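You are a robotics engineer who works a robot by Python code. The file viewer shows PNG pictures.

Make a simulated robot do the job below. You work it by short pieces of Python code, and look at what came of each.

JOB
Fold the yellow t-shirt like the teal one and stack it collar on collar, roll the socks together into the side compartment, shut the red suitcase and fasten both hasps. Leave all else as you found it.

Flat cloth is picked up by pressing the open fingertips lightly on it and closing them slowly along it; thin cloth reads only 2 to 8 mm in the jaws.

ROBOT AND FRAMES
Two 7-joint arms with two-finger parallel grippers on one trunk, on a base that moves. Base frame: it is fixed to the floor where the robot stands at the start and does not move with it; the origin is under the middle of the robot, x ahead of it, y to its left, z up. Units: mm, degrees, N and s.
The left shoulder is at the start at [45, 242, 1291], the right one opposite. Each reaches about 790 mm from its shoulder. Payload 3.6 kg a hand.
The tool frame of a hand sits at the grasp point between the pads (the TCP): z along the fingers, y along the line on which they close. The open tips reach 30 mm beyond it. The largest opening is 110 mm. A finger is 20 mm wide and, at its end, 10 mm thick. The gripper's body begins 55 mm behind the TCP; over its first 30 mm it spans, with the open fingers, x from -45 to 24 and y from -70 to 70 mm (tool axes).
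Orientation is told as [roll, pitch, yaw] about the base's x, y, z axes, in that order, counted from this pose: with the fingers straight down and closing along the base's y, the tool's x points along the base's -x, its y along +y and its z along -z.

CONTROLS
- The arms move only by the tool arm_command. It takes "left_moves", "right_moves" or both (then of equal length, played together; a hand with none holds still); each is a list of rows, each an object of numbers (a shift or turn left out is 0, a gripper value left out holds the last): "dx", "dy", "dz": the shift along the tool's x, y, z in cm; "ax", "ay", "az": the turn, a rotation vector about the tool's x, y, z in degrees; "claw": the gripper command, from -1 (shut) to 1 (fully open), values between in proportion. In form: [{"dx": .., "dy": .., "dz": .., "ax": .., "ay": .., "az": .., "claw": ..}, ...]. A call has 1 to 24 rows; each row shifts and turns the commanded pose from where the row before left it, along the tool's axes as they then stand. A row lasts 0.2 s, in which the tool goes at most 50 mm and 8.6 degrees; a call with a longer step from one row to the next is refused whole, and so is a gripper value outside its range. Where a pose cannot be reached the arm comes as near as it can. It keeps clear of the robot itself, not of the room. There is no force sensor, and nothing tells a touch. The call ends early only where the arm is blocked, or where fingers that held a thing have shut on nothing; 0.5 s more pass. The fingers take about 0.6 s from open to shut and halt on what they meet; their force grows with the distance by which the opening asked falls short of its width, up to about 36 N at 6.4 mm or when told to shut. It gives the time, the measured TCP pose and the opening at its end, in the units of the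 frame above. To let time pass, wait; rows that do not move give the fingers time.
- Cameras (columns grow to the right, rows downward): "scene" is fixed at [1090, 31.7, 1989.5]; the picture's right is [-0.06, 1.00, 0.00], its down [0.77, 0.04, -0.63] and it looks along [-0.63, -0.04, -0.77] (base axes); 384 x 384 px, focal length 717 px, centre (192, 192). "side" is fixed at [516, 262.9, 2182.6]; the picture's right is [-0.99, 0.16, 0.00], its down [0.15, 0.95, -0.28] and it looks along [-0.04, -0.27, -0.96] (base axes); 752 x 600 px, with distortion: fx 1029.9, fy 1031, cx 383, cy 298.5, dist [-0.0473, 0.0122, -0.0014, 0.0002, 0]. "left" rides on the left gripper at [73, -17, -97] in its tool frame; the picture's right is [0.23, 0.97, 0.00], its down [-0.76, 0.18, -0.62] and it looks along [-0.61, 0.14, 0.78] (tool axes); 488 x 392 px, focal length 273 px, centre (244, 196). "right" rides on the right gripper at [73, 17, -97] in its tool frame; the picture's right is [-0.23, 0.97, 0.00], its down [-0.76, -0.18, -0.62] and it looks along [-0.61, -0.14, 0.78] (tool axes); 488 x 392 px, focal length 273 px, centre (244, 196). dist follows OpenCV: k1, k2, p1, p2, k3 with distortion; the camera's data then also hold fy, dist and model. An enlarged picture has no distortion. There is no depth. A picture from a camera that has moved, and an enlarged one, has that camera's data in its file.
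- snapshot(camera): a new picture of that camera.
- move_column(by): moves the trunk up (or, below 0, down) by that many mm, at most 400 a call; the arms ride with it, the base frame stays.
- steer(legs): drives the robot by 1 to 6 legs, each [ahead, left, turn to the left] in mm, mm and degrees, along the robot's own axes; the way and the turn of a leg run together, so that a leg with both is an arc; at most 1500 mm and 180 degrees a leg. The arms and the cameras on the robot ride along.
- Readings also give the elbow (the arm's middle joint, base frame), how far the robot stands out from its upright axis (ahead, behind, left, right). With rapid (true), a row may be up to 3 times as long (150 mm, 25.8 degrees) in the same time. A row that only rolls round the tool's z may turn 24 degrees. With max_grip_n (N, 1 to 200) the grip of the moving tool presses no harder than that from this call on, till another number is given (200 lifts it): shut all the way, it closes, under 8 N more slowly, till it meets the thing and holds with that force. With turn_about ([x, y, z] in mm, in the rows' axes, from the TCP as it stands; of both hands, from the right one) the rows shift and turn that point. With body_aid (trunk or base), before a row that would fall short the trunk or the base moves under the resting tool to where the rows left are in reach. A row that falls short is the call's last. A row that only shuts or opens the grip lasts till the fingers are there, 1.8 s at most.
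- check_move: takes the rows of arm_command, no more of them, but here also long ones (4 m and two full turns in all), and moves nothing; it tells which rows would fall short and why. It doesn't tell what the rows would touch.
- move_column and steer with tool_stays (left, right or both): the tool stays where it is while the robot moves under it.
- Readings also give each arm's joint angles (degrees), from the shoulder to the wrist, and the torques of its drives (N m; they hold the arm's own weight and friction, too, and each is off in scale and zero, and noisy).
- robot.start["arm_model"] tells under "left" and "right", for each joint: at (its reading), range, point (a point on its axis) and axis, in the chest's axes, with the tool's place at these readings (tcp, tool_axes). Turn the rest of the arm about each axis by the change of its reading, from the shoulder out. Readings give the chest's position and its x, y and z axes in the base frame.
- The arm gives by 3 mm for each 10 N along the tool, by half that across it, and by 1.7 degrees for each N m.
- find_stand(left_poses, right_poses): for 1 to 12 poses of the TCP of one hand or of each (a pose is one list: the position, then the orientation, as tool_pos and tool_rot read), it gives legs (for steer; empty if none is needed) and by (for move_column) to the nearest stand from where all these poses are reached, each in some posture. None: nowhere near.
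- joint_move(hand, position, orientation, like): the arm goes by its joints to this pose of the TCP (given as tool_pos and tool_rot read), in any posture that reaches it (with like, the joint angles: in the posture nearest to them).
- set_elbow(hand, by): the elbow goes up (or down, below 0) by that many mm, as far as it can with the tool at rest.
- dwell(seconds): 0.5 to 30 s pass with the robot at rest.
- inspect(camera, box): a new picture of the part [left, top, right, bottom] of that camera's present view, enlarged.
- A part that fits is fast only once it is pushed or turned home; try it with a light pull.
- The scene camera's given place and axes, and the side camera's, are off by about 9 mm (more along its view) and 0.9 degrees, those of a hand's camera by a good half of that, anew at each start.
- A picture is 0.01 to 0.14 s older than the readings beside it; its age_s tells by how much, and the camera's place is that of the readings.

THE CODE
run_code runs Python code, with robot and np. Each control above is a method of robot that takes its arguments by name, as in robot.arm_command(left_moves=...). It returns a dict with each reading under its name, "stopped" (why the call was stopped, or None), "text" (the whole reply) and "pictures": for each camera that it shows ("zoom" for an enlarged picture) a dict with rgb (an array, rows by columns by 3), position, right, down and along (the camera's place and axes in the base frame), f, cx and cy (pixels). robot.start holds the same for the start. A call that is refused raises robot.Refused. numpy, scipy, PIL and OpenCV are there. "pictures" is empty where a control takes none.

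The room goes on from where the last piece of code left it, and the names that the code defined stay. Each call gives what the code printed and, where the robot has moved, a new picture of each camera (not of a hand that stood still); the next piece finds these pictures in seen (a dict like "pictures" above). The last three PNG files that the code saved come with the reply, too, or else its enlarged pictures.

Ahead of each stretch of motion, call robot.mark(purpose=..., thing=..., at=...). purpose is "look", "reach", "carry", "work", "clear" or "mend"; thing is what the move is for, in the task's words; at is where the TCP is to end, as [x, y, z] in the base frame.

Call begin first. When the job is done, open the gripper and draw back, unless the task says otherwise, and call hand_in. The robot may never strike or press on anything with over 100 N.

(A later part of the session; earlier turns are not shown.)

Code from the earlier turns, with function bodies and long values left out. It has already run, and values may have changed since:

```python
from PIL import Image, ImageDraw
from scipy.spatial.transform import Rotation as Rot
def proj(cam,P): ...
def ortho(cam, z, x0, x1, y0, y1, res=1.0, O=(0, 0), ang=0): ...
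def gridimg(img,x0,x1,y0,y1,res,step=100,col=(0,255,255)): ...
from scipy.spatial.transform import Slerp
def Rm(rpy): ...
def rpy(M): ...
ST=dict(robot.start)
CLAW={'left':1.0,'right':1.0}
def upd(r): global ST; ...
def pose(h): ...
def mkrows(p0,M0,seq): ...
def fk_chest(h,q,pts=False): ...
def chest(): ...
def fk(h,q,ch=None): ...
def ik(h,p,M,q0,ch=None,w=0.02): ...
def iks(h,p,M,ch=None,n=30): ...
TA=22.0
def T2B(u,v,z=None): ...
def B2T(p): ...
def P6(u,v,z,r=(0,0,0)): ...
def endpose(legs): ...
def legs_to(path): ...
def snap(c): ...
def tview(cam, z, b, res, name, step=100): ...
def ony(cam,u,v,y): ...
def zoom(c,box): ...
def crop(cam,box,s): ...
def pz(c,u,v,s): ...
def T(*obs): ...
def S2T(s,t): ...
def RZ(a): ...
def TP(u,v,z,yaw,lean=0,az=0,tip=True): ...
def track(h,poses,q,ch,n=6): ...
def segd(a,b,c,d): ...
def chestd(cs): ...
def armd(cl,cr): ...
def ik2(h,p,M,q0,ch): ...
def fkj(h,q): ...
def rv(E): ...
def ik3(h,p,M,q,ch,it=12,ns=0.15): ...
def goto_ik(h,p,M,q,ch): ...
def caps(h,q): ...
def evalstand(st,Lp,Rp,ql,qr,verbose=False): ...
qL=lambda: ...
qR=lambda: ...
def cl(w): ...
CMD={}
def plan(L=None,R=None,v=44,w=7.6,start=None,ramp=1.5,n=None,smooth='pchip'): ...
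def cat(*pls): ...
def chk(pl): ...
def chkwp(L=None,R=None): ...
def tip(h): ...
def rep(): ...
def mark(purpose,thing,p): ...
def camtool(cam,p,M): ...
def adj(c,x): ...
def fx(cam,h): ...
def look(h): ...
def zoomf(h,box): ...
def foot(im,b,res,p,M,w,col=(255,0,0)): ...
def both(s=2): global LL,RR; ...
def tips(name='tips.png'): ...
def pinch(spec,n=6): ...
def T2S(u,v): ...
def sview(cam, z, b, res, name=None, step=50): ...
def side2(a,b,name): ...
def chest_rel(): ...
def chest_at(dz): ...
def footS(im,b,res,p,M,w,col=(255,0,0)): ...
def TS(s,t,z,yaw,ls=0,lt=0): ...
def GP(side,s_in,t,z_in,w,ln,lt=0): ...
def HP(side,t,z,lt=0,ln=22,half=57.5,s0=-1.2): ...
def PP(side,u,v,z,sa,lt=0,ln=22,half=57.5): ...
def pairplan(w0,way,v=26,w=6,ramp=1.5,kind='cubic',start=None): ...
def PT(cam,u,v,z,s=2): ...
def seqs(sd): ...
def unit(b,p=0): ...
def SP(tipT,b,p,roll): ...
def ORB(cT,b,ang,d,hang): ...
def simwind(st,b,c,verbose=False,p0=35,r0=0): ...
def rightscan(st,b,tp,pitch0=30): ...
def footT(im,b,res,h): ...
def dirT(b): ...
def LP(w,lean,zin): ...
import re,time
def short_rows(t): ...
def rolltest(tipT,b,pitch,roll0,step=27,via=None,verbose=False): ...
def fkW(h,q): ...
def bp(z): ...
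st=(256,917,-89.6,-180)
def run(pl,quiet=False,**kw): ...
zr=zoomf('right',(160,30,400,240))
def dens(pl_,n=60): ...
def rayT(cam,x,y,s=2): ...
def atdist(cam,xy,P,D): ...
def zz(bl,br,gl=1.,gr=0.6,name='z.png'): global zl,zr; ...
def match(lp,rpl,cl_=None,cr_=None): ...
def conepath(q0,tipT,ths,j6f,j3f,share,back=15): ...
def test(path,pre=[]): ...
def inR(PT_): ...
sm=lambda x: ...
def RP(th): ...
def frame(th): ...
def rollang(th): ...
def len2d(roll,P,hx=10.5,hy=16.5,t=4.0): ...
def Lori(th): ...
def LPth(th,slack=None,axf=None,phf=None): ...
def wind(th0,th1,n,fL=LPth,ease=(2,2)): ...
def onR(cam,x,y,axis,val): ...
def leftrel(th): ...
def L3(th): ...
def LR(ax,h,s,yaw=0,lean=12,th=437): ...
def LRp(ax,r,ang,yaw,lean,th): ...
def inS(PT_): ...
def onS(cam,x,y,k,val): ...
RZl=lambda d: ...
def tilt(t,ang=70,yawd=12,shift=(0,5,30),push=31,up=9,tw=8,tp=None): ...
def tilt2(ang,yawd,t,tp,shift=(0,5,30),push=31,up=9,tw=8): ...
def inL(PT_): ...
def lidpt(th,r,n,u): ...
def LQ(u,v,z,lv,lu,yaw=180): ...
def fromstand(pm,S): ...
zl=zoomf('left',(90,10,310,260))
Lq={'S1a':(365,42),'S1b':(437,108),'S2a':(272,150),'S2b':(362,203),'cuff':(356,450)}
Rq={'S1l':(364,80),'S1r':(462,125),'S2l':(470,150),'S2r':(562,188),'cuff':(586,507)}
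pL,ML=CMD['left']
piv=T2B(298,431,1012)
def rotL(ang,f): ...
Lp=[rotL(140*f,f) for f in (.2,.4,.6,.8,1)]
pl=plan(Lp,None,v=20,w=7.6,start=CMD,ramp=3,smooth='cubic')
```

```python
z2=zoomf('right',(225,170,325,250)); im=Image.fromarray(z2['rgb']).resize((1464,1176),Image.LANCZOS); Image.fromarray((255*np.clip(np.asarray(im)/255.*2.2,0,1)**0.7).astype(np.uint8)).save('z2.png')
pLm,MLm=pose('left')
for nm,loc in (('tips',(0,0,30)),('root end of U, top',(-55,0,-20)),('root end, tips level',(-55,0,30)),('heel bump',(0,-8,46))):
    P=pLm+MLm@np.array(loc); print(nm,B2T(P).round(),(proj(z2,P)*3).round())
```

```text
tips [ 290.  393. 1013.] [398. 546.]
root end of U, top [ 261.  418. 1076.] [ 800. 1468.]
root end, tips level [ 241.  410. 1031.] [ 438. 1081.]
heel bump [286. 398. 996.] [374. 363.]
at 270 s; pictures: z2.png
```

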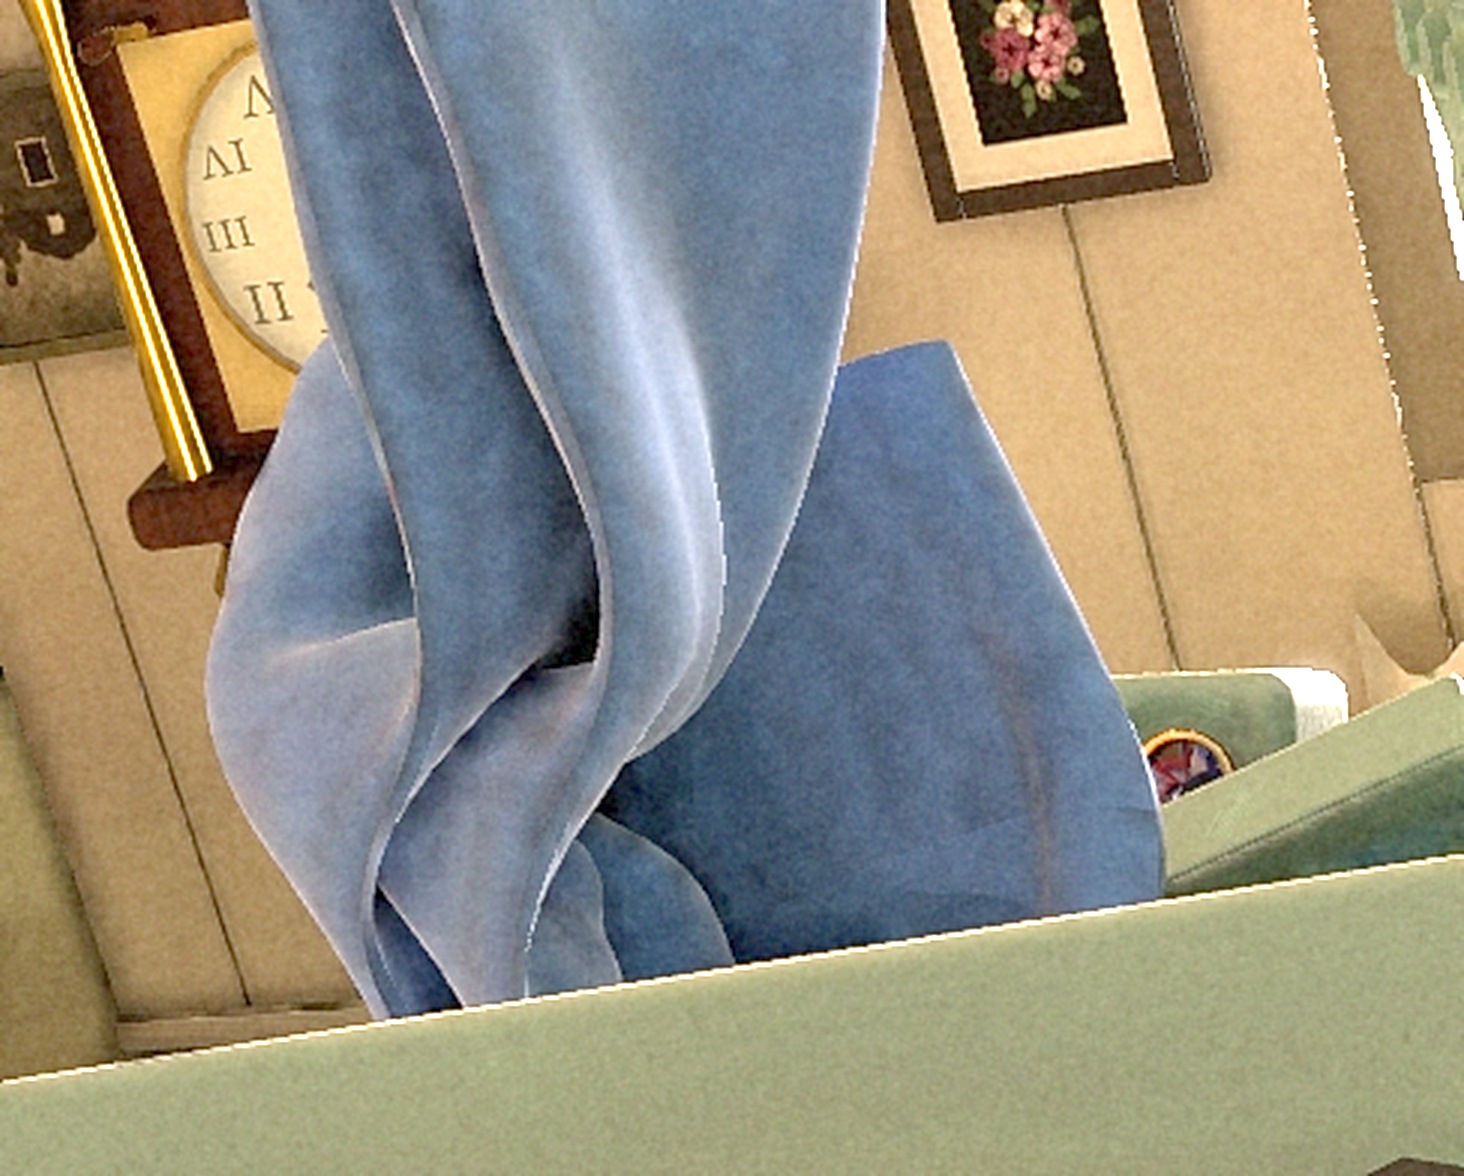

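```python
pL,ML=CMD['left']; tL=pL+30*ML[:,2]
def LM(f):
    M=Rot.from_rotvec(unit(73)*np.radians(12*f)).as_matrix()@RZ(-38*f)@ML; t=tL+(T2B(272,390,1056)-tL)*f; return t-30*M[:,2],M
Lp=[LM(.5),LM(1)]
Rp=[SP((175,458,945),-17,7,4),SP((185,452,955),-17,-8,3)]
print(evalstand(st,Lp,Rp,qL(),qR(),True))
pl=plan(Lp,Rp,v=20,w=6,start=CMD,ramp=2.5,smooth='cubic'); t=chk(pl)
if 'every row' in t:
    mark('mend','socks',Lp[-1][0]); run(pl)
```

```text
[  96.   25.  -59.   92.  133. -110.  -22.] 0.0 [ 103.   65. -119.  125. -132.  -21. -143.] 0.0 chest 191 arms 133
[  95.   20.  -54.   81.  144. -119.  -40.] 0.0 [  83.   62. -103.  119. -124.  -36. -150.] 0.0 chest 196 arms 129
err 0 0 margin 20 19 chest 191 arms 129
10 rows: every row is in reach
left tip [ 272.7  390.7 1056.1] rot [ 24.7 -28.3 119.6] w 4.1 q [  95   22  -55   82  144 -117  -41] err [0.4 1.  0.1]
right tip [185.  451.6 955.1] rot [ 158.6  -81.6 -175.3] w 76.3 q [  87   60 -109  119 -120  -38 -153] err [ 0.1 -0.4  0.2]
at 272 s; pictures: scene, right, left, side
```

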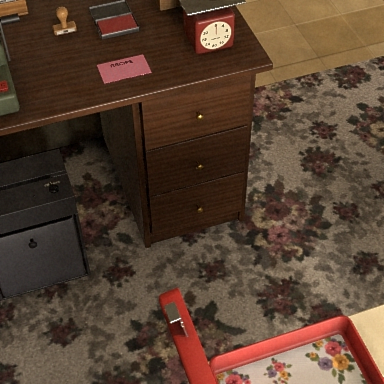

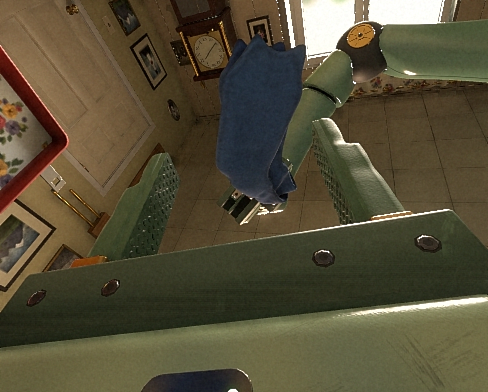

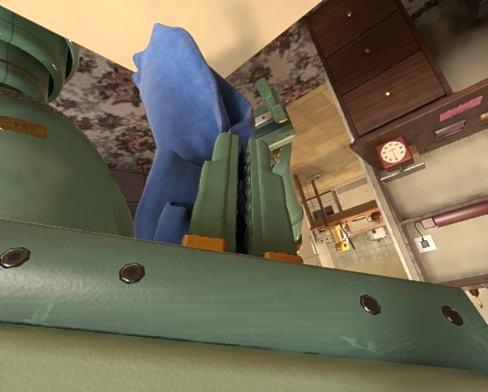

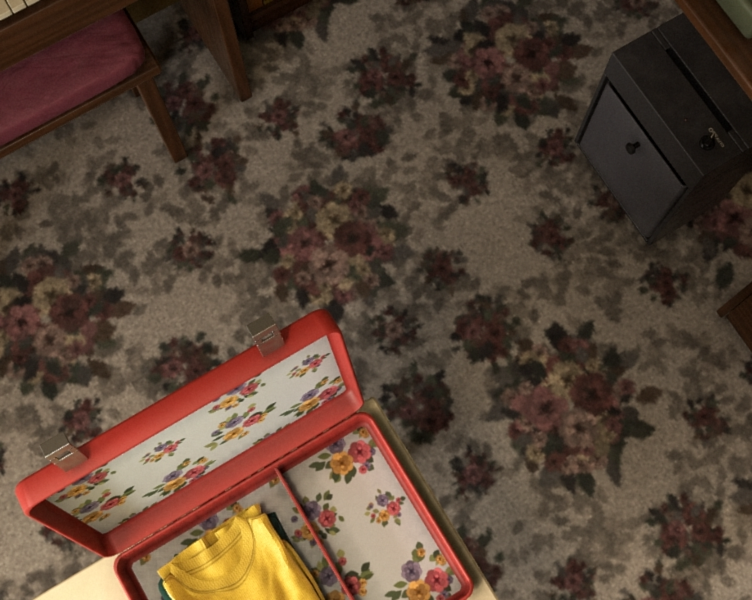

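```python
time.sleep(1.5)
zz((90,5,310,255),(150,20,370,240),gl=0.9,gr=0.55)
```

```text
at 275 s; pictures: z.png
```

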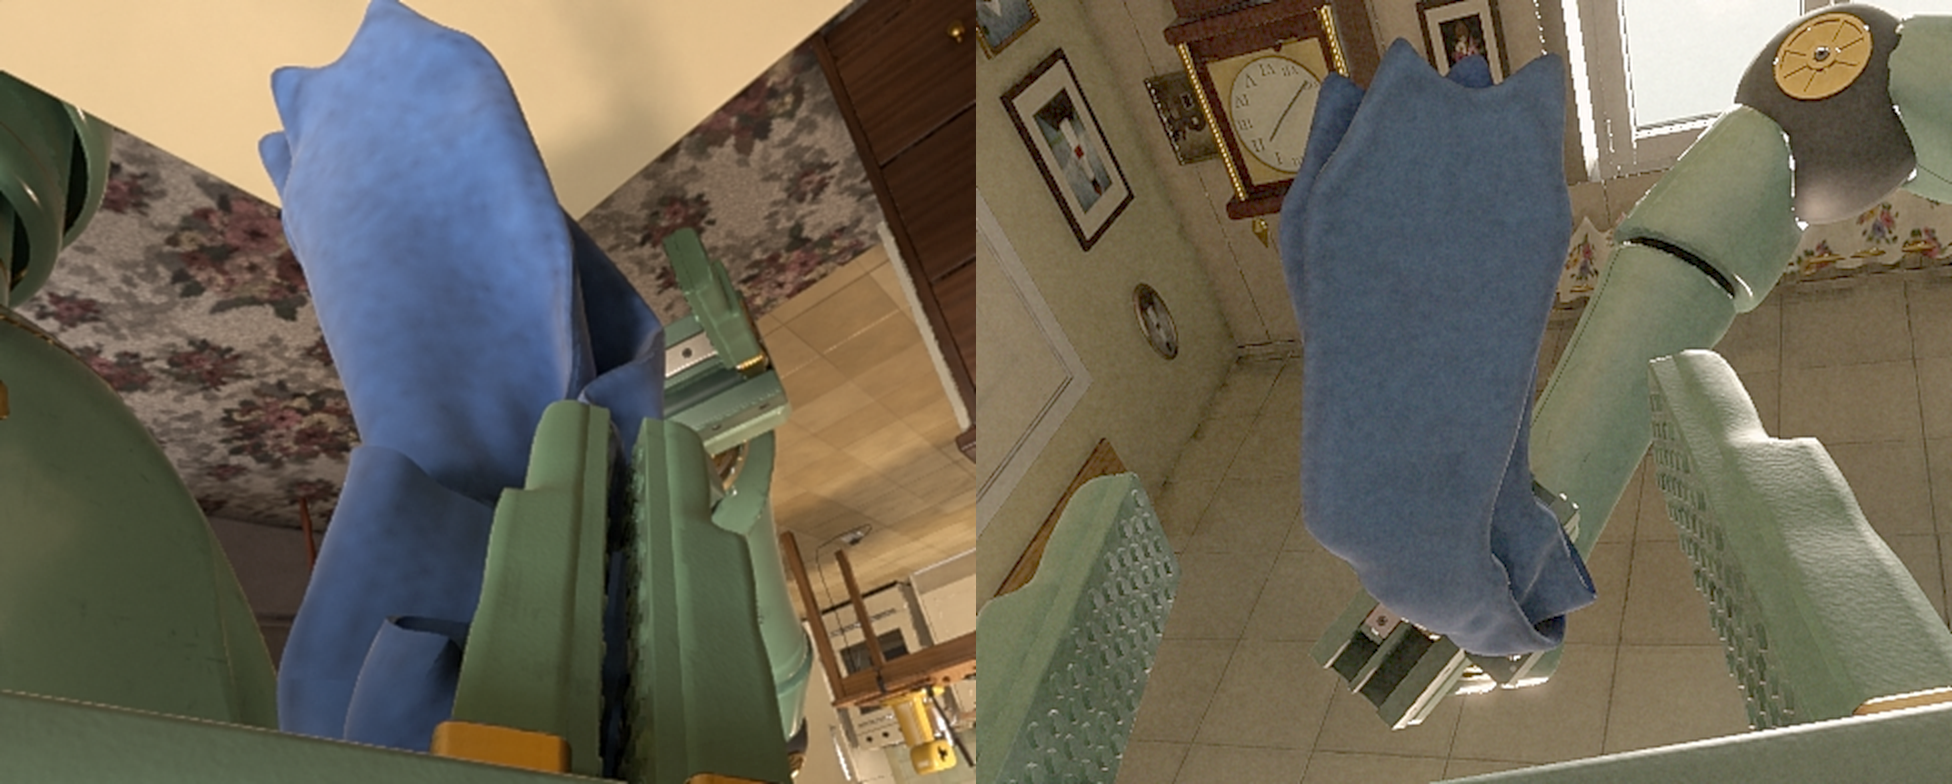

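```python
zlb=zoomf('left',(90,0,250,130)); Image.fromarray(zlb['rgb']).resize((976,784),Image.LANCZOS).save('z2.png')
Lq={'Nout':(385,-3),'Nin':(279,69),'Fin':(264,140)}
Rq={'Fout':(424,38),'Fin':(578,55),'Nout':(357,72),'Nin':(500,55)}
for k1,p1_ in Lq.items():
    for k2,p2_ in Rq.items():
        P,e=T(pz(zl,*p1_,2),pz(zr,*p2_,2))
        if max(e)<10: print(k1,k2,P,e)
```

```text
Nout Fout [270.2 428.7 918.5] [9.7, 9.7]
Nout Nout [273.2 419.1 924. ] [3.1, 3.1]
Nin Fout [280.9 439.3 925.4] [4.9, 4.9]
Nin Fin [278.7 455.8 926.6] [9.8, 9.8]
Nin Nin [282.  446.2 928.5] [2.6, 2.6]
Fin Fin [274.3 463.7 929.1] [1.7, 1.7]
Fin Nin [277.3 454.1 930.9] [5.0, 5.0]
at 275 s; pictures: z2.png
```

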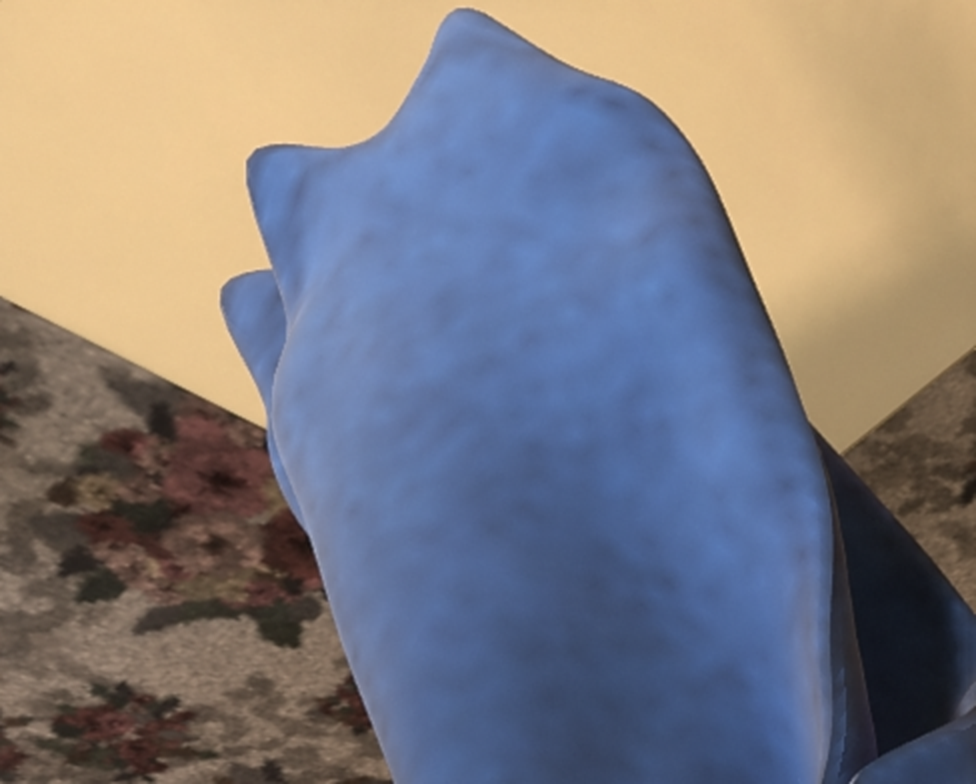

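```python
pL,ML=CMD['left']; piv=T2B(273,441,1056)
def rotL(ang,f):
    Rg=RZ(ang); return piv+RZ(TA)@np.array([10,-19,0])*f+Rg@(pL-piv),Rg@ML
Lp=[rotL(90*f,f) for f in (.25,.5,.75,1)]
Rp=[SP((185,452,955+12*f),-17,-8+22*f,3) for f in (.25,.5,.75,1)]
print(evalstand(st,Lp,Rp,qL(),qR(),True))
pl=plan(Lp,Rp,v=20,w=6.5,start=CMD,ramp=3,smooth='cubic'); t=chk(pl)
if 'every row' in t:
    run(pl)
```

```text
[  94.   29.  -55.   97.  131. -105.  -22.] 0.0 [  90.   63. -108.  122. -126.  -30. -149.] 0.0 chest 194 arms 140
[ 97.  36. -58. 110. 118. -98.   3.] 0.0 [  96.   64. -110.  124. -131.  -22. -144.] 0.0 chest 191 arms 149
[ 104.   38.  -66.  121.  109. -101.   36.] 0.0 [ 106.   64. -117.  126. -135.  -17. -139.] 0.0 chest 166 arms 153
[ 115.   35.  -77.  126.  110. -110.   71.] 0.0 [ 117.   62. -126.  128. -138.  -12. -134.] 0.0 chest 122 arms 152
err 0 0 margin 18 16 chest 122 arms 140
17 rows: every row is in reach
left tip [ 335.3  422.4 1055.6] rot [  24.7  -28.2 -150.2] w 3.9 q [ 114   36  -76  127  110 -111   73] err [ 0.6  1.7 -0.4]
right tip [185.2 452.  967.3] rot [ 11.2 -75.7 -28.8] w 76.3 q [ 116   61 -125  128 -134  -12 -139] err [0.2 0.2 0.3]
at 279 s; pictures: scene, right, left, side
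```

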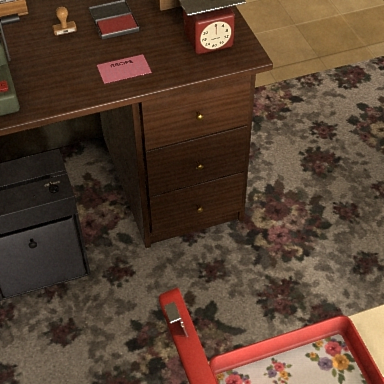

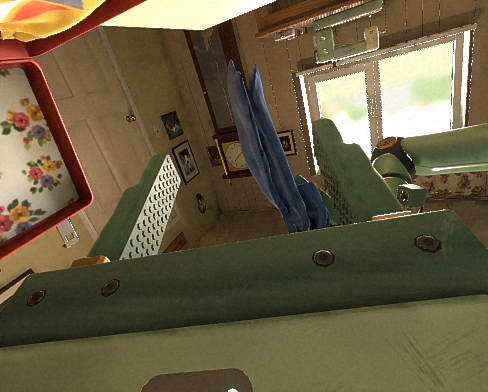

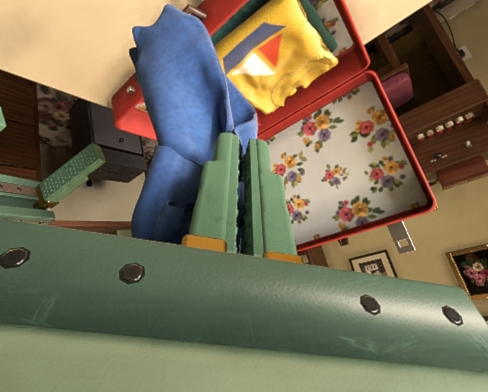

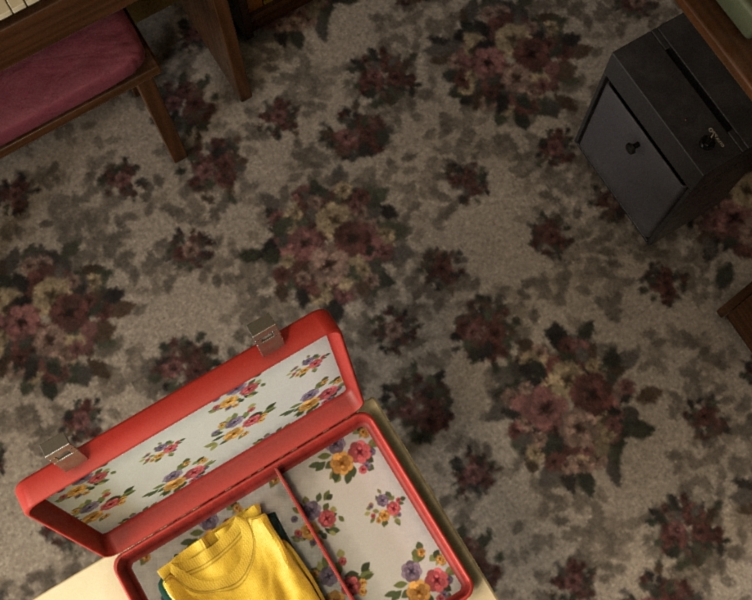

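```python
time.sleep(1.0)
zz((90,0,290,170),(160,45,360,235),gl=0.9,gr=0.55)
```

```text
at 280 s; pictures: z.png
```

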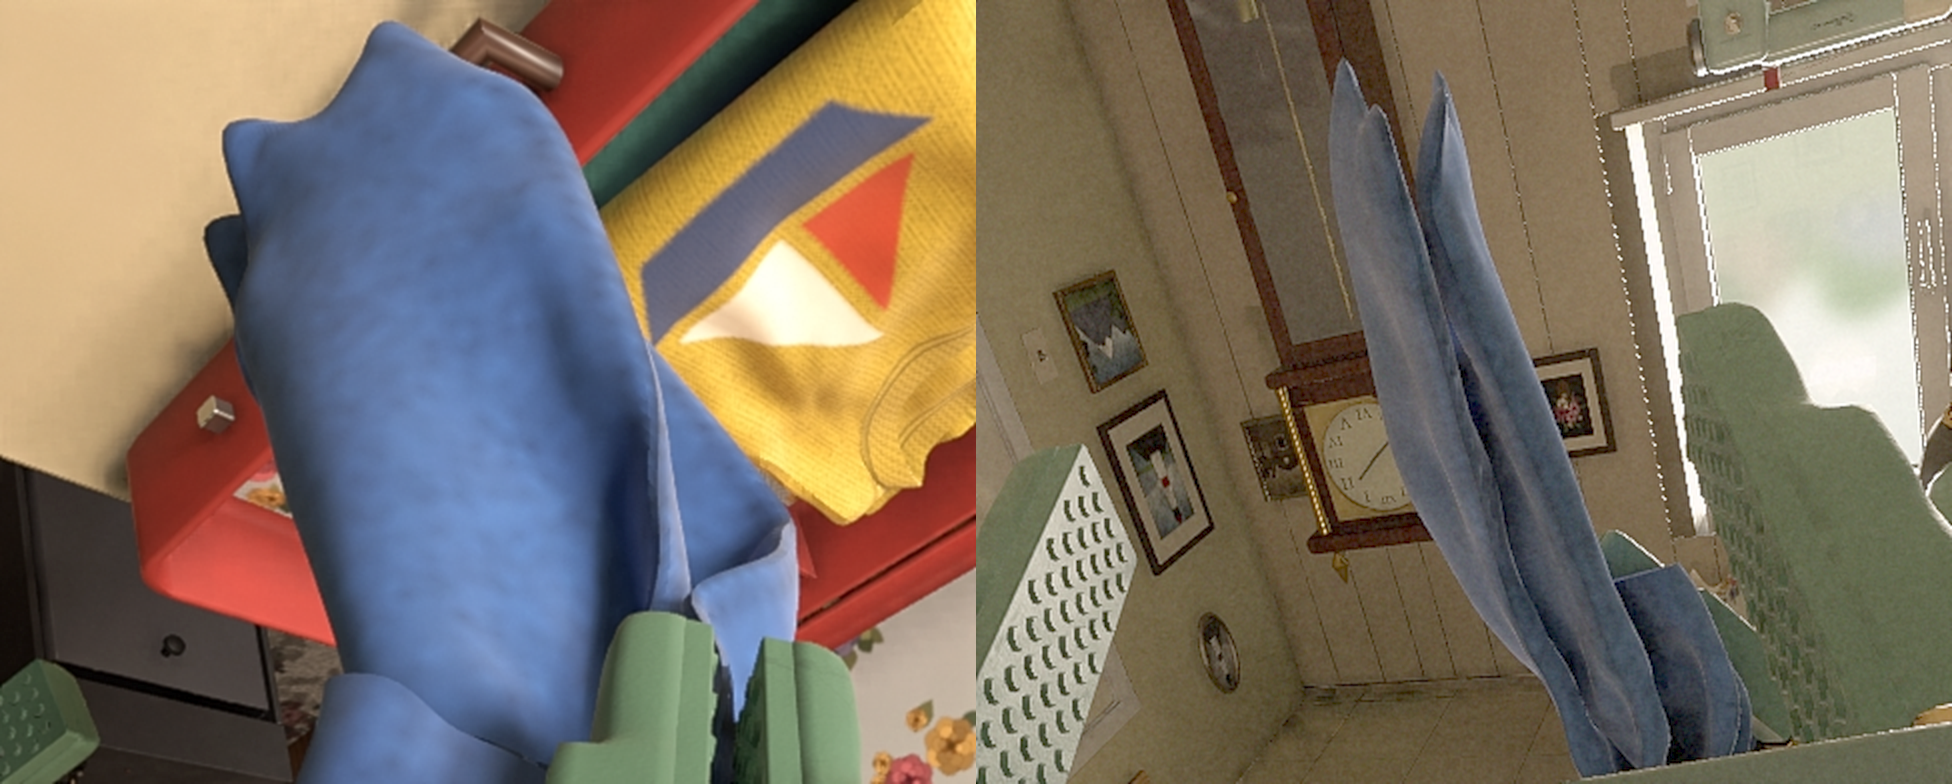

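```python
for nm,p1_,p2_ in (('N outer corner',(386,22),(463,72)),('N inner corner',(226,124),(468,95)),('F inner corner',(208,222),(400,105))):
    P,e=T(pz(zl,*p1_,2),pz(zr,*p2_,2)); print(nm,P,inR(P),e)
def onRy(cam,x,y,val): return onR(cam,x,y,1,val).tolist()
yN=inR(T(pz(zl,226,124,2),pz(zr,468,95,2))[0])[1]
for nm,xy in (('N notch',(320,112)),('N inner shoulder',(238,305)),('N inner mid',(300,510)),('N inner up',(345,665)),('N outer shoulder',(545,105)),('N outer mid',(605,225)),('N outer up',(655,355))):
    print(nm,[onRy(zl,*xy,yN+d) for d in (-3,3)])
```

```text
N outer corner [312.4 424.1 923.9] [ 11.2  10.5 136.4] [2.2, 2.2]
N inner corner [285.3 434.  928.4] [ 13.9  11.8 107.3] [1.5, 1.5]
F inner corner [267.7 426.5 927.2] [18.  -0.8 93.5] [2.1, 2.1]
N notch [[4.7, 8.8, 120.3], [-3.2, 14.8, 121.1]]
N inner shoulder [[-14.7, 8.8, 94.3], [-21.7, 14.8, 96.2]]
N inner mid [[-51.8, 8.8, 87.9], [-57.3, 14.8, 90.1]]
N inner up [[-77.3, 8.8, 83.3], [-81.7, 14.8, 85.6]]
N outer shoulder [[-22.2, 8.8, 148.5], [-28.9, 14.8, 148.1]]
N outer mid [[-45.5, 8.8, 146.0], [-51.2, 14.8, 145.7]]
N outer up [[-67.5, 8.8, 141.8], [-72.2, 14.8, 141.7]]
at 280 s; pictures: none, as the robot has not moved
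```

```python
p,M=pose('right'); Mc_=CMD['right'][1]; pe=p+M@np.array([-12.,5.,114.])
pl1=plan(None,[(pe,Mc_,52)],v=28,start=CMD,ramp=2)
t=chk(pl1)
if 'every row' in t:
    mark('reach','socks',pe); run(pl1)
    zz((90,0,290,170),(140,60,350,240),gl=0.9,gr=0.55)
```

```text
7 rows: every row is in reach
left tip [ 335.2  422.2 1055.8] rot [  24.7  -28.2 -150.3] w 3.9 q [ 114   36  -76  127  110 -111   73] err [ 0.6  1.5 -0.2]
right tip [295.4 422.6 952.4] rot [ 11.6 -75.5 -28.8] w 53.4 q [  90   43  -95  118 -136    8 -149] err [0.4 0.  1. ]
at 282 s; pictures: scene, right, side, z.png
```

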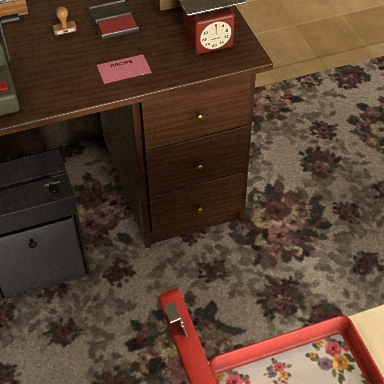

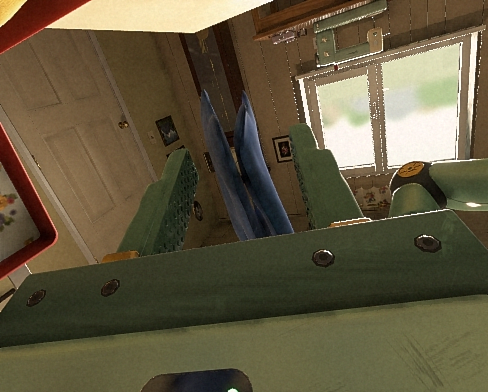

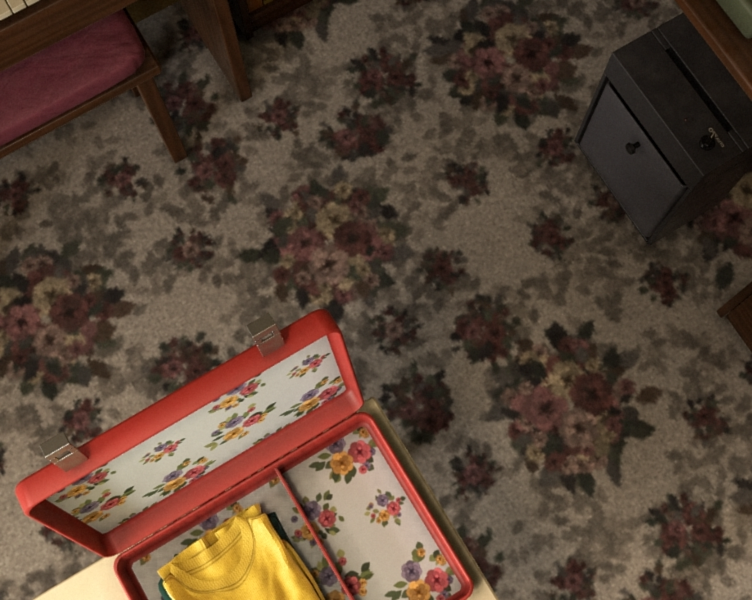

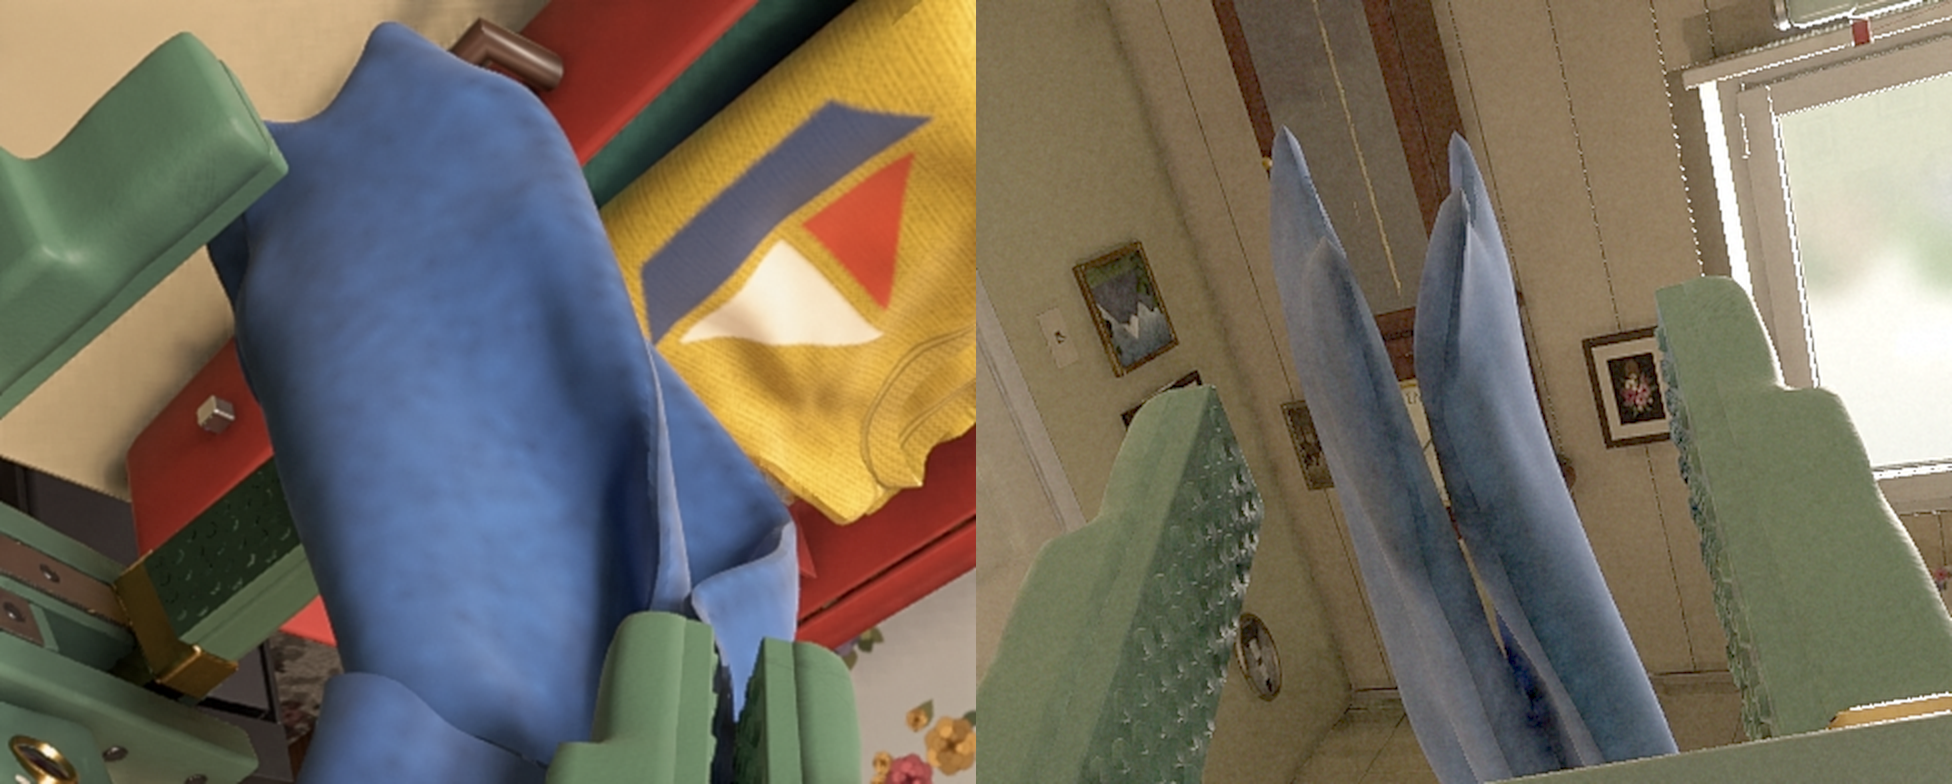

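```python
p,M=pose('right'); w=ST['right_gripper_width']
print('tip corner seen',onR(zl,287,168,1,w/2),' predicted px',(proj(zl,p+M@np.array([-10,w/2,30]))*2).round())
for nm,p1_,p2_ in (('N outer corner',(386,22),(481,133)),('N inner corner',(226,124),(492,224)),('F inner corner',(208,222),(348,240))):
    P,e=T(pz(zl,*p1_,2),pz(zr,*p2_,2)); print(nm,inR(P),e)
for nm,xy in (('N notch',(320,112)),('N inner shoulder',(238,305)),('N outer shoulder',(545,105))): print(nm,onRy(zl,*xy,6))
print('N inner corner by right cam',onR(zr,492,224,1,6),'F',onR(zr,348,240,1,-6),'F shoulder',onR(zr,420,590,1,-5),'N shoulder',onR(zr,500,530,1,5))
```

```text
tip corner seen [-16.3  26.7   2. ]  predicted px [256. 146.]
N outer corner [24.5  4.5 22.5] [2.1, 2.1]
N inner corner [24.9  7.1 -6.4] [0.7, 0.7]
F inner corner [ 30.8  -6.3 -20.3] [1.9, 1.9]
N notch [14.2, 6.0, 6.6]
N inner shoulder [-4.4, 6.0, -19.0]
N outer shoulder [-12.5, 6.0, 34.2]
N inner corner by right cam [18.4  6.  12. ] F [ 30.1  -6.  -14.5] F shoulder [  2.1  -5.  -36.1] N shoulder [ 10.8   5.  -40.9]
at 282 s; pictures: none, as the robot has not moved
```

```python
p,M=CMD['right']; pe=p+M@np.array([4.,0,0.])
seq=[(p+(pe-p)*min(1,(k+1)/2),M,float(cl(w)) if w>0 else -1.) for k,w in enumerate((38,22,10,0))]
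rows=mkrows(p,M,seq)+[dict(dx=0.,claw=-1.)]
pl=dict(rows={'right':rows},end={'right':(pe,M)},claw={'right':-1.},n=len(rows))
run(pl); zz((90,0,290,170),(140,60,350,240),gl=0.9,gr=0.55)
```

```text
left tip [ 335.3  422.2 1055.7] rot [  24.7  -28.2 -150.3] w 3.9 q [ 114   36  -76  127  110 -111   73] err [ 0.7  1.5 -0.3]
right tip [293.9 423.2 948.3] rot [ 12.  -75.5 -29.2] w 3.6 q [  89   43  -95  118 -137    8 -149] err [-0.2 -0.1  0.6]
at 283 s; pictures: scene, right, side, z.png
```

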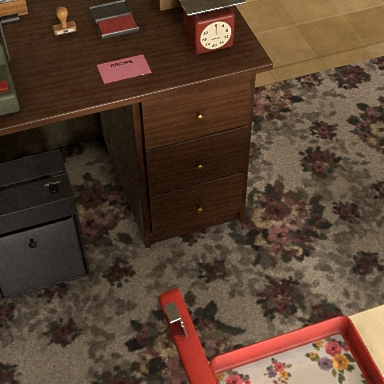

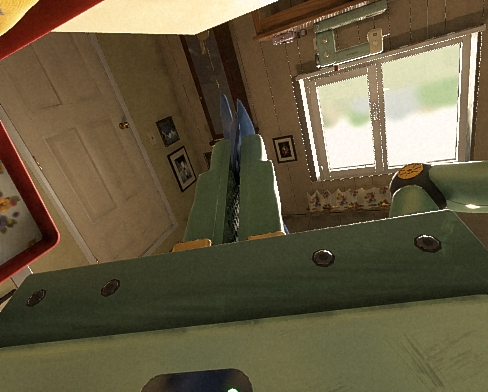

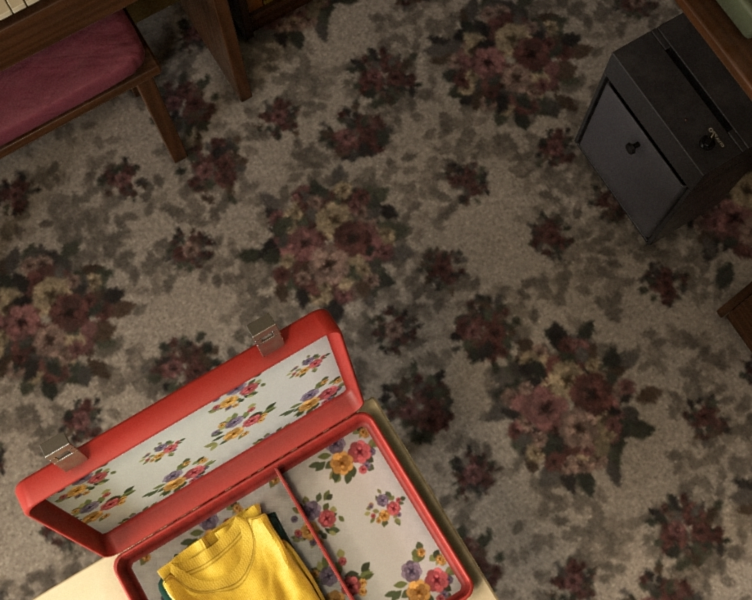

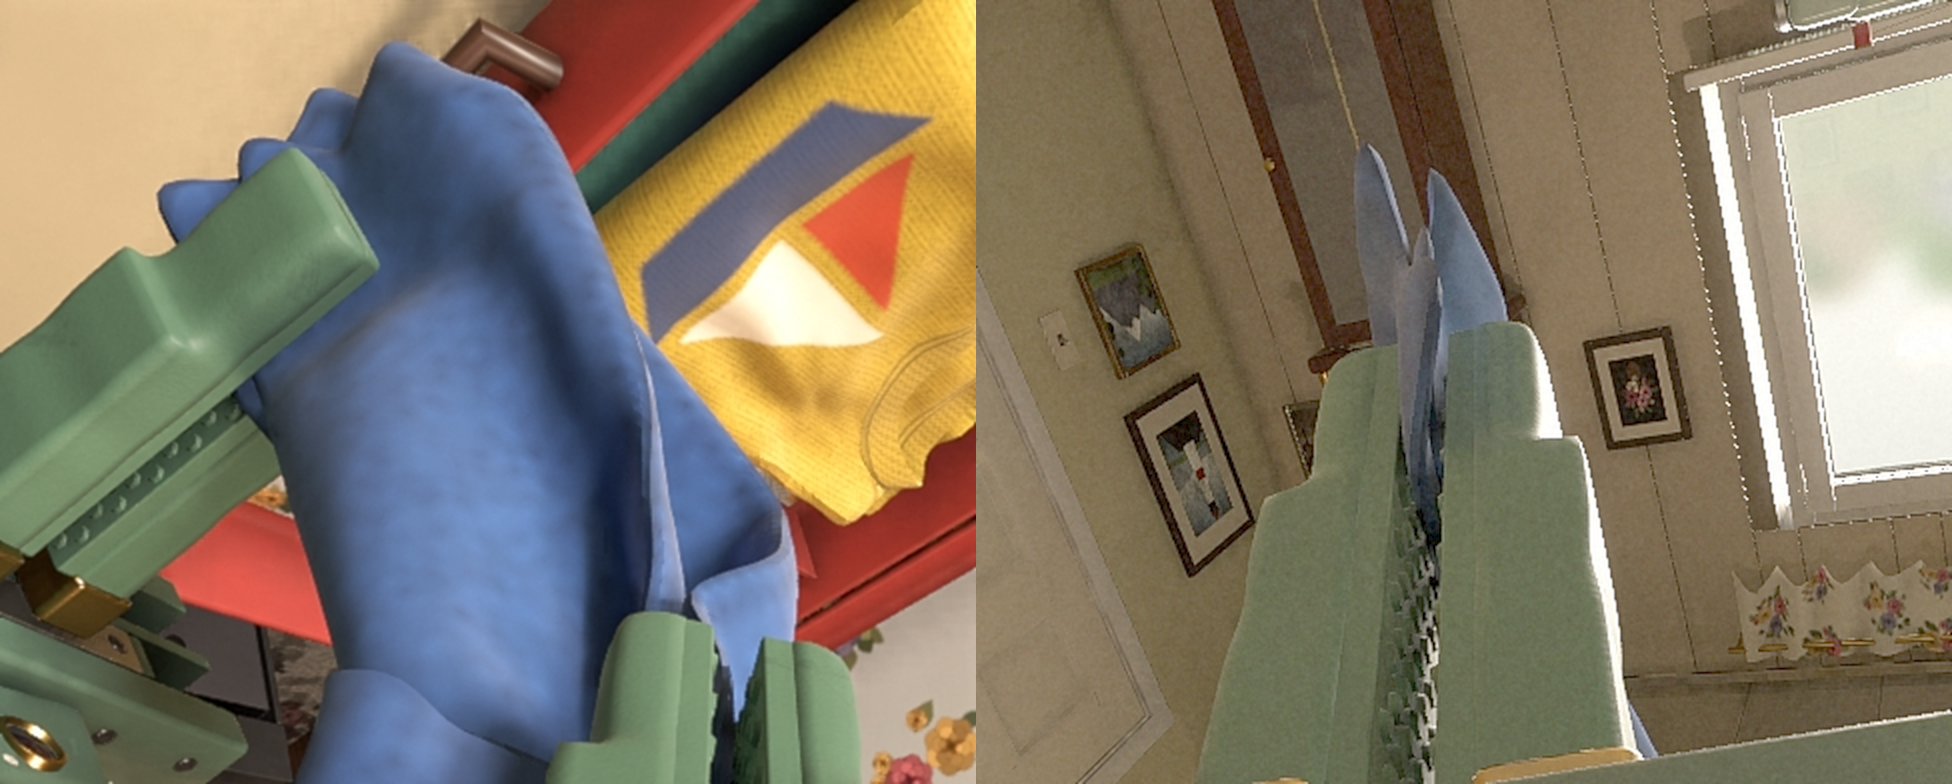

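```python
ch=chest()
Rend=SP((286,402,1008),-20,-5,6)
pL,ML=CMD['left']; tL=pL+30*ML[:,2]
aa,ee2=unit(-20),unit(70)
tE=T2B(286,402,1008)+14*aa+72*ee2+np.array([0,0,38])
ME=Rot.from_rotvec(-aa*np.radians(-12)).as_matrix()@RZ(-22)@ML
print(rpy(RZ(-TA)@ME))
sL=Slerp([0,1],Rot.from_matrix([ML,ME])); pRr,MRr=CMD['right']; sR=Slerp([0,1],Rot.from_matrix([MRr,Rend[1]]))
Lp=[];Rp=[]
for f,fl,dz in ((.35,.5,8),(.7,.85,8),(1,1,0)):
    M=sL(f).as_matrix(); Lp.append((tL+(tE-tL)*fl+np.array([0,0,dz])-30*M[:,2],M)); Rp.append((pRr+(Rend[0]-pRr)*f,sR(f).as_matrix()))
    print('tips apart',np.linalg.norm(Lp[-1][0]+30*M[:,2]-Rp[-1][0]-30*Rp[-1][1][:,2]).round())
print(evalstand(st,Lp,Rp,qL(),qR(),True))
pl=plan(Lp,Rp,v=14,w=5,start=CMD,ramp=2,smooth='cubic'); t=chk(pl)
```

```text
[  13.1  -22.3 -167.6]
tips apart 101.0
tips apart 90.0
tips apart 83.0
[ 114.   36.  -73.  126.  117. -109.   64.] 0.0 [  83.   45.  -88.  118. -139.    4. -147.] 0.0 chest 126 arms 77
[ 112.   36.  -71.  125.  122. -108.   55.] 0.0 [  76.   45.  -81.  117. -139.    0. -147.] 0.0 chest 118 arms 66
[ 109.   36.  -69.  123.  125. -108.   47.] 0.0 [  71.   44.  -75.  116. -139.   -3. -147.] 0.0 chest 121 arms 57
err 0 0 margin 18 25 chest 118 arms 57
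8 rows: every row is in reach
at 283 s; pictures: scene, side
```

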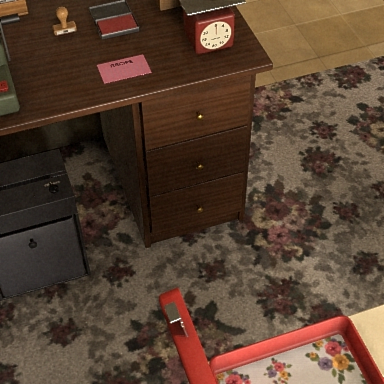

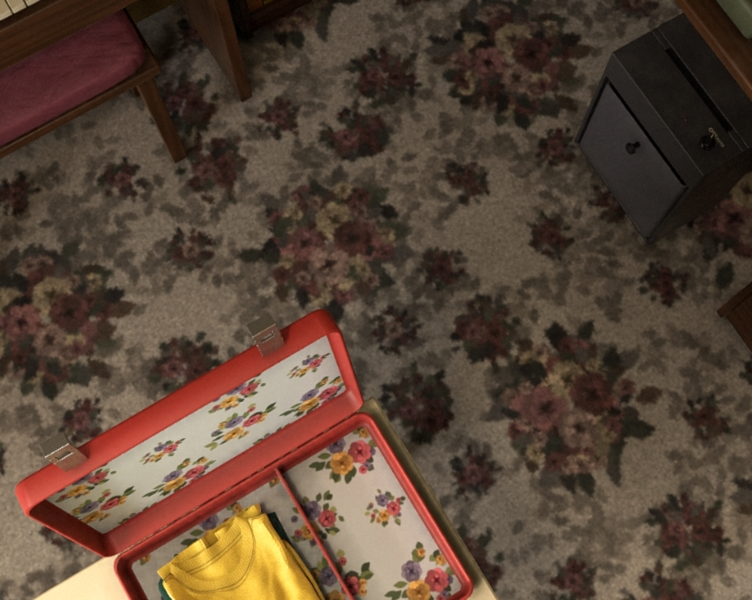

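```python
mark('mend','socks',Lp[-1][0]); run(pl); both()
```

```text
left tip [ 324.4  465.1 1046.2] rot [  13.2  -22.2 -167.3] w 3.9 q [ 109   38  -69  124  125 -107   47] err [0.4 0.5 0.2]
right tip [ 286.6  402.3 1008.3] rot [ 129.1  -82.3 -148.8] w 3.6 q [  70   43  -74  116 -139   -2 -148] err [0.4 0.5 0.4]
at 285 s; pictures: scene, right, left, side, both.png
```

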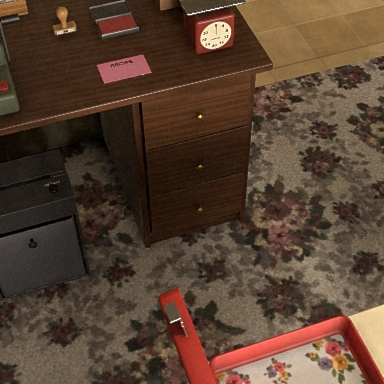

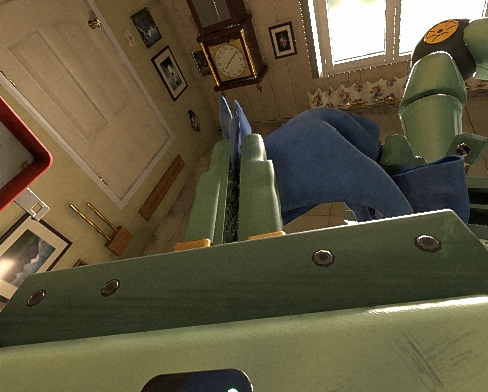

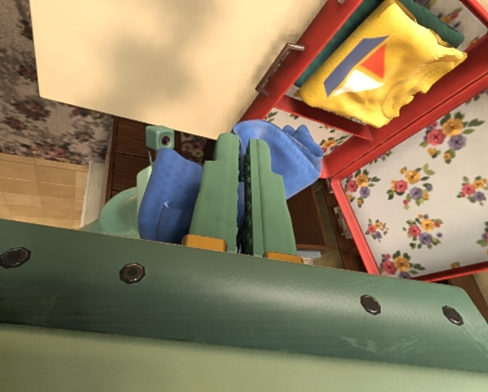

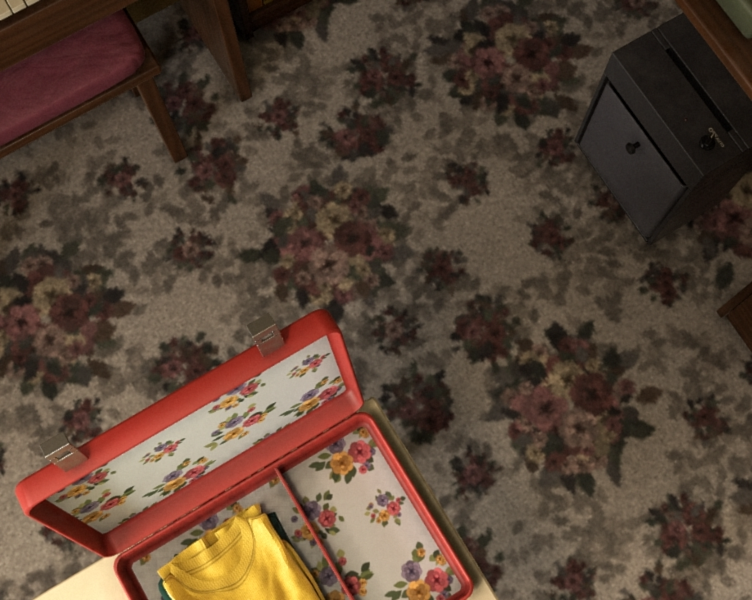

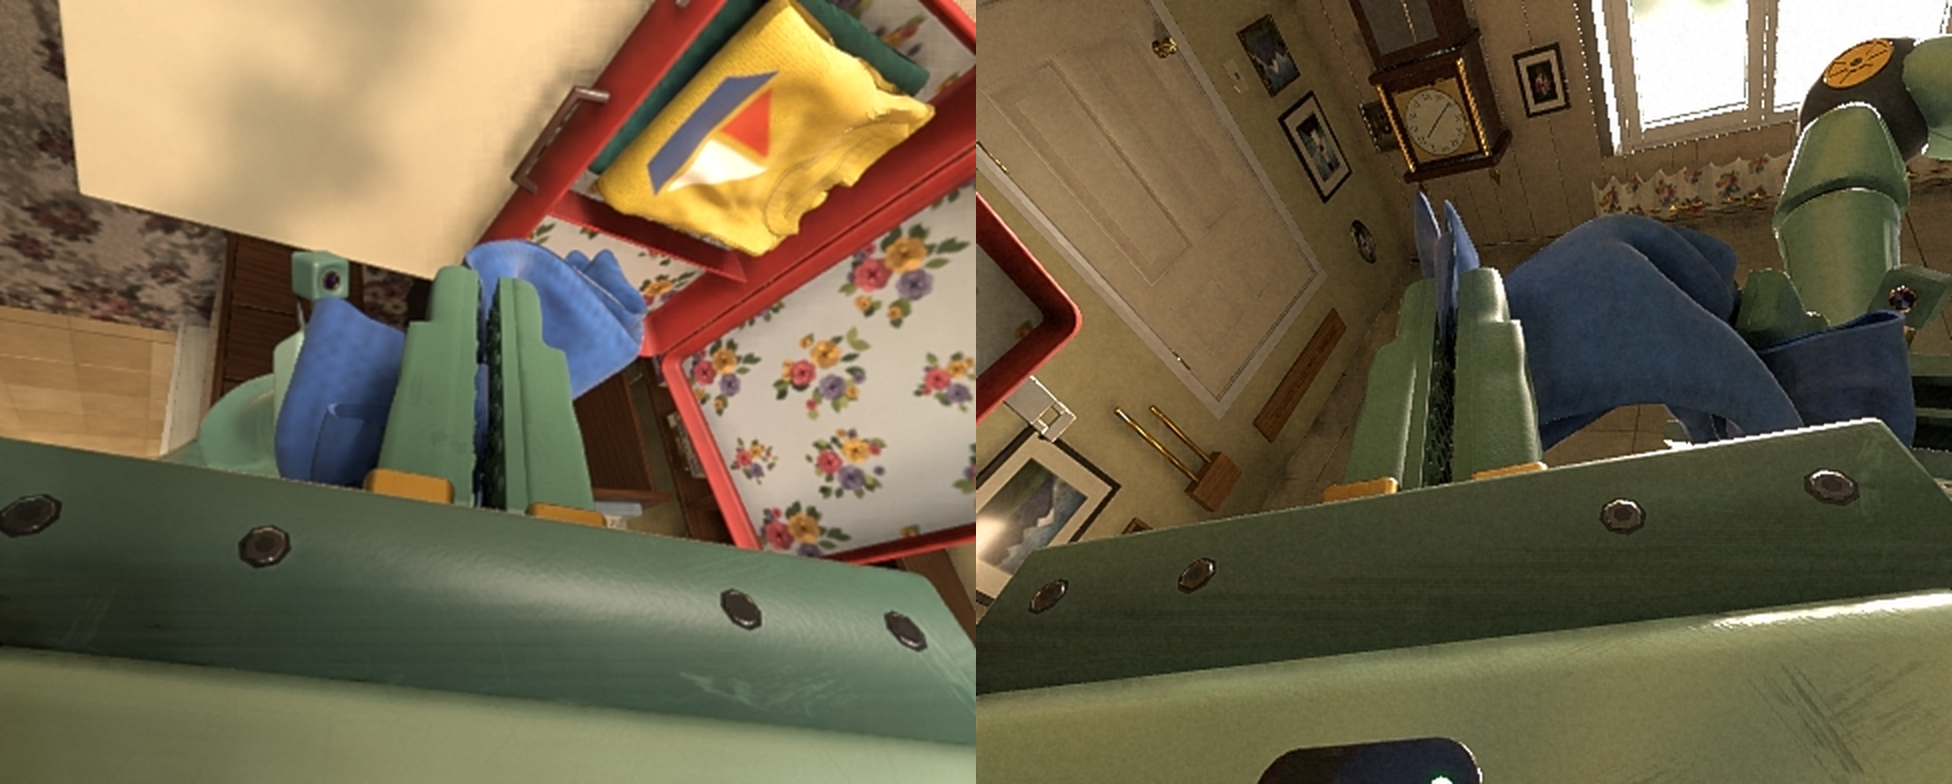

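```python
Xs=T2B(286,402,1008)
def LS(ax,h,s,lean=5,tilt=0,b=-20):
    t=Xs+ax*unit(b)+s*unit(b+90)+np.array([0,0,h])
    M=Rot.from_rotvec(unit(b+90)*np.radians(tilt)).as_matrix()@Rot.from_rotvec(-unit(b)*np.radians(lean)).as_matrix()@Rm([0,0,b+180+TA]); return t-30*M[:,2],M
p,M=CMD['left']
op=dict(rows={'left':[dict(dx=0.1,claw=float(cl(30))),dict(dx=0.3,claw=float(cl(50))),dict(dx=0.6,claw=float(cl(60)))]},end={'left':(p+M[:,0]*10,M)},claw={'left':float(cl(60))},n=3)
CLAW['left']=float(cl(60))
Lp=[LS(42,52,58,14,16)+(80,),LS(40,58,25,12,14)+(100,)]
pl2=plan(Lp,None,v=25,w=7,start={'left':op['end']['left']},ramp=1.5)
pl=cat(op,pl2); t=chk(pl); print(evalstand(st,[a_[:2] for a_ in Lp],[CMD['right']]*2,qL(),qR(),True))
if 'every row' in t:
    mark('clear','socks',Lp[-1][0]); run(pl); time.sleep(1.5); both()
```

```text
11 rows: every row is in reach
[ 105.   36.  -63.  110.  139. -117.    8.] 0.0 [  71.   44.  -75.  116. -139.   -3. -147.] 0.0 chest 174 arms 66
[ 108.   30.  -66.  100.  140. -120.    5.] 0.0 [  71.   44.  -75.  116. -139.   -3. -147.] 0.0 chest 199 arms 54
err 0 0 margin 24 25 chest 174 arms 54
left tip [ 332.5  413.2 1066.3] rot [ 11.7 -14.2 160.1] w 100.0 q [ 107   31  -65  101  140 -121    6] err [-0.1  1.3  0.3]
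right tip [ 286.4  402.  1008.7] rot [ 128.6  -82.3 -148.3] w 3.6 q [  71   43  -75  116 -139   -2 -148] err [0.4 0.2 0.8]
at 290 s; pictures: scene, left, side, both.png
```

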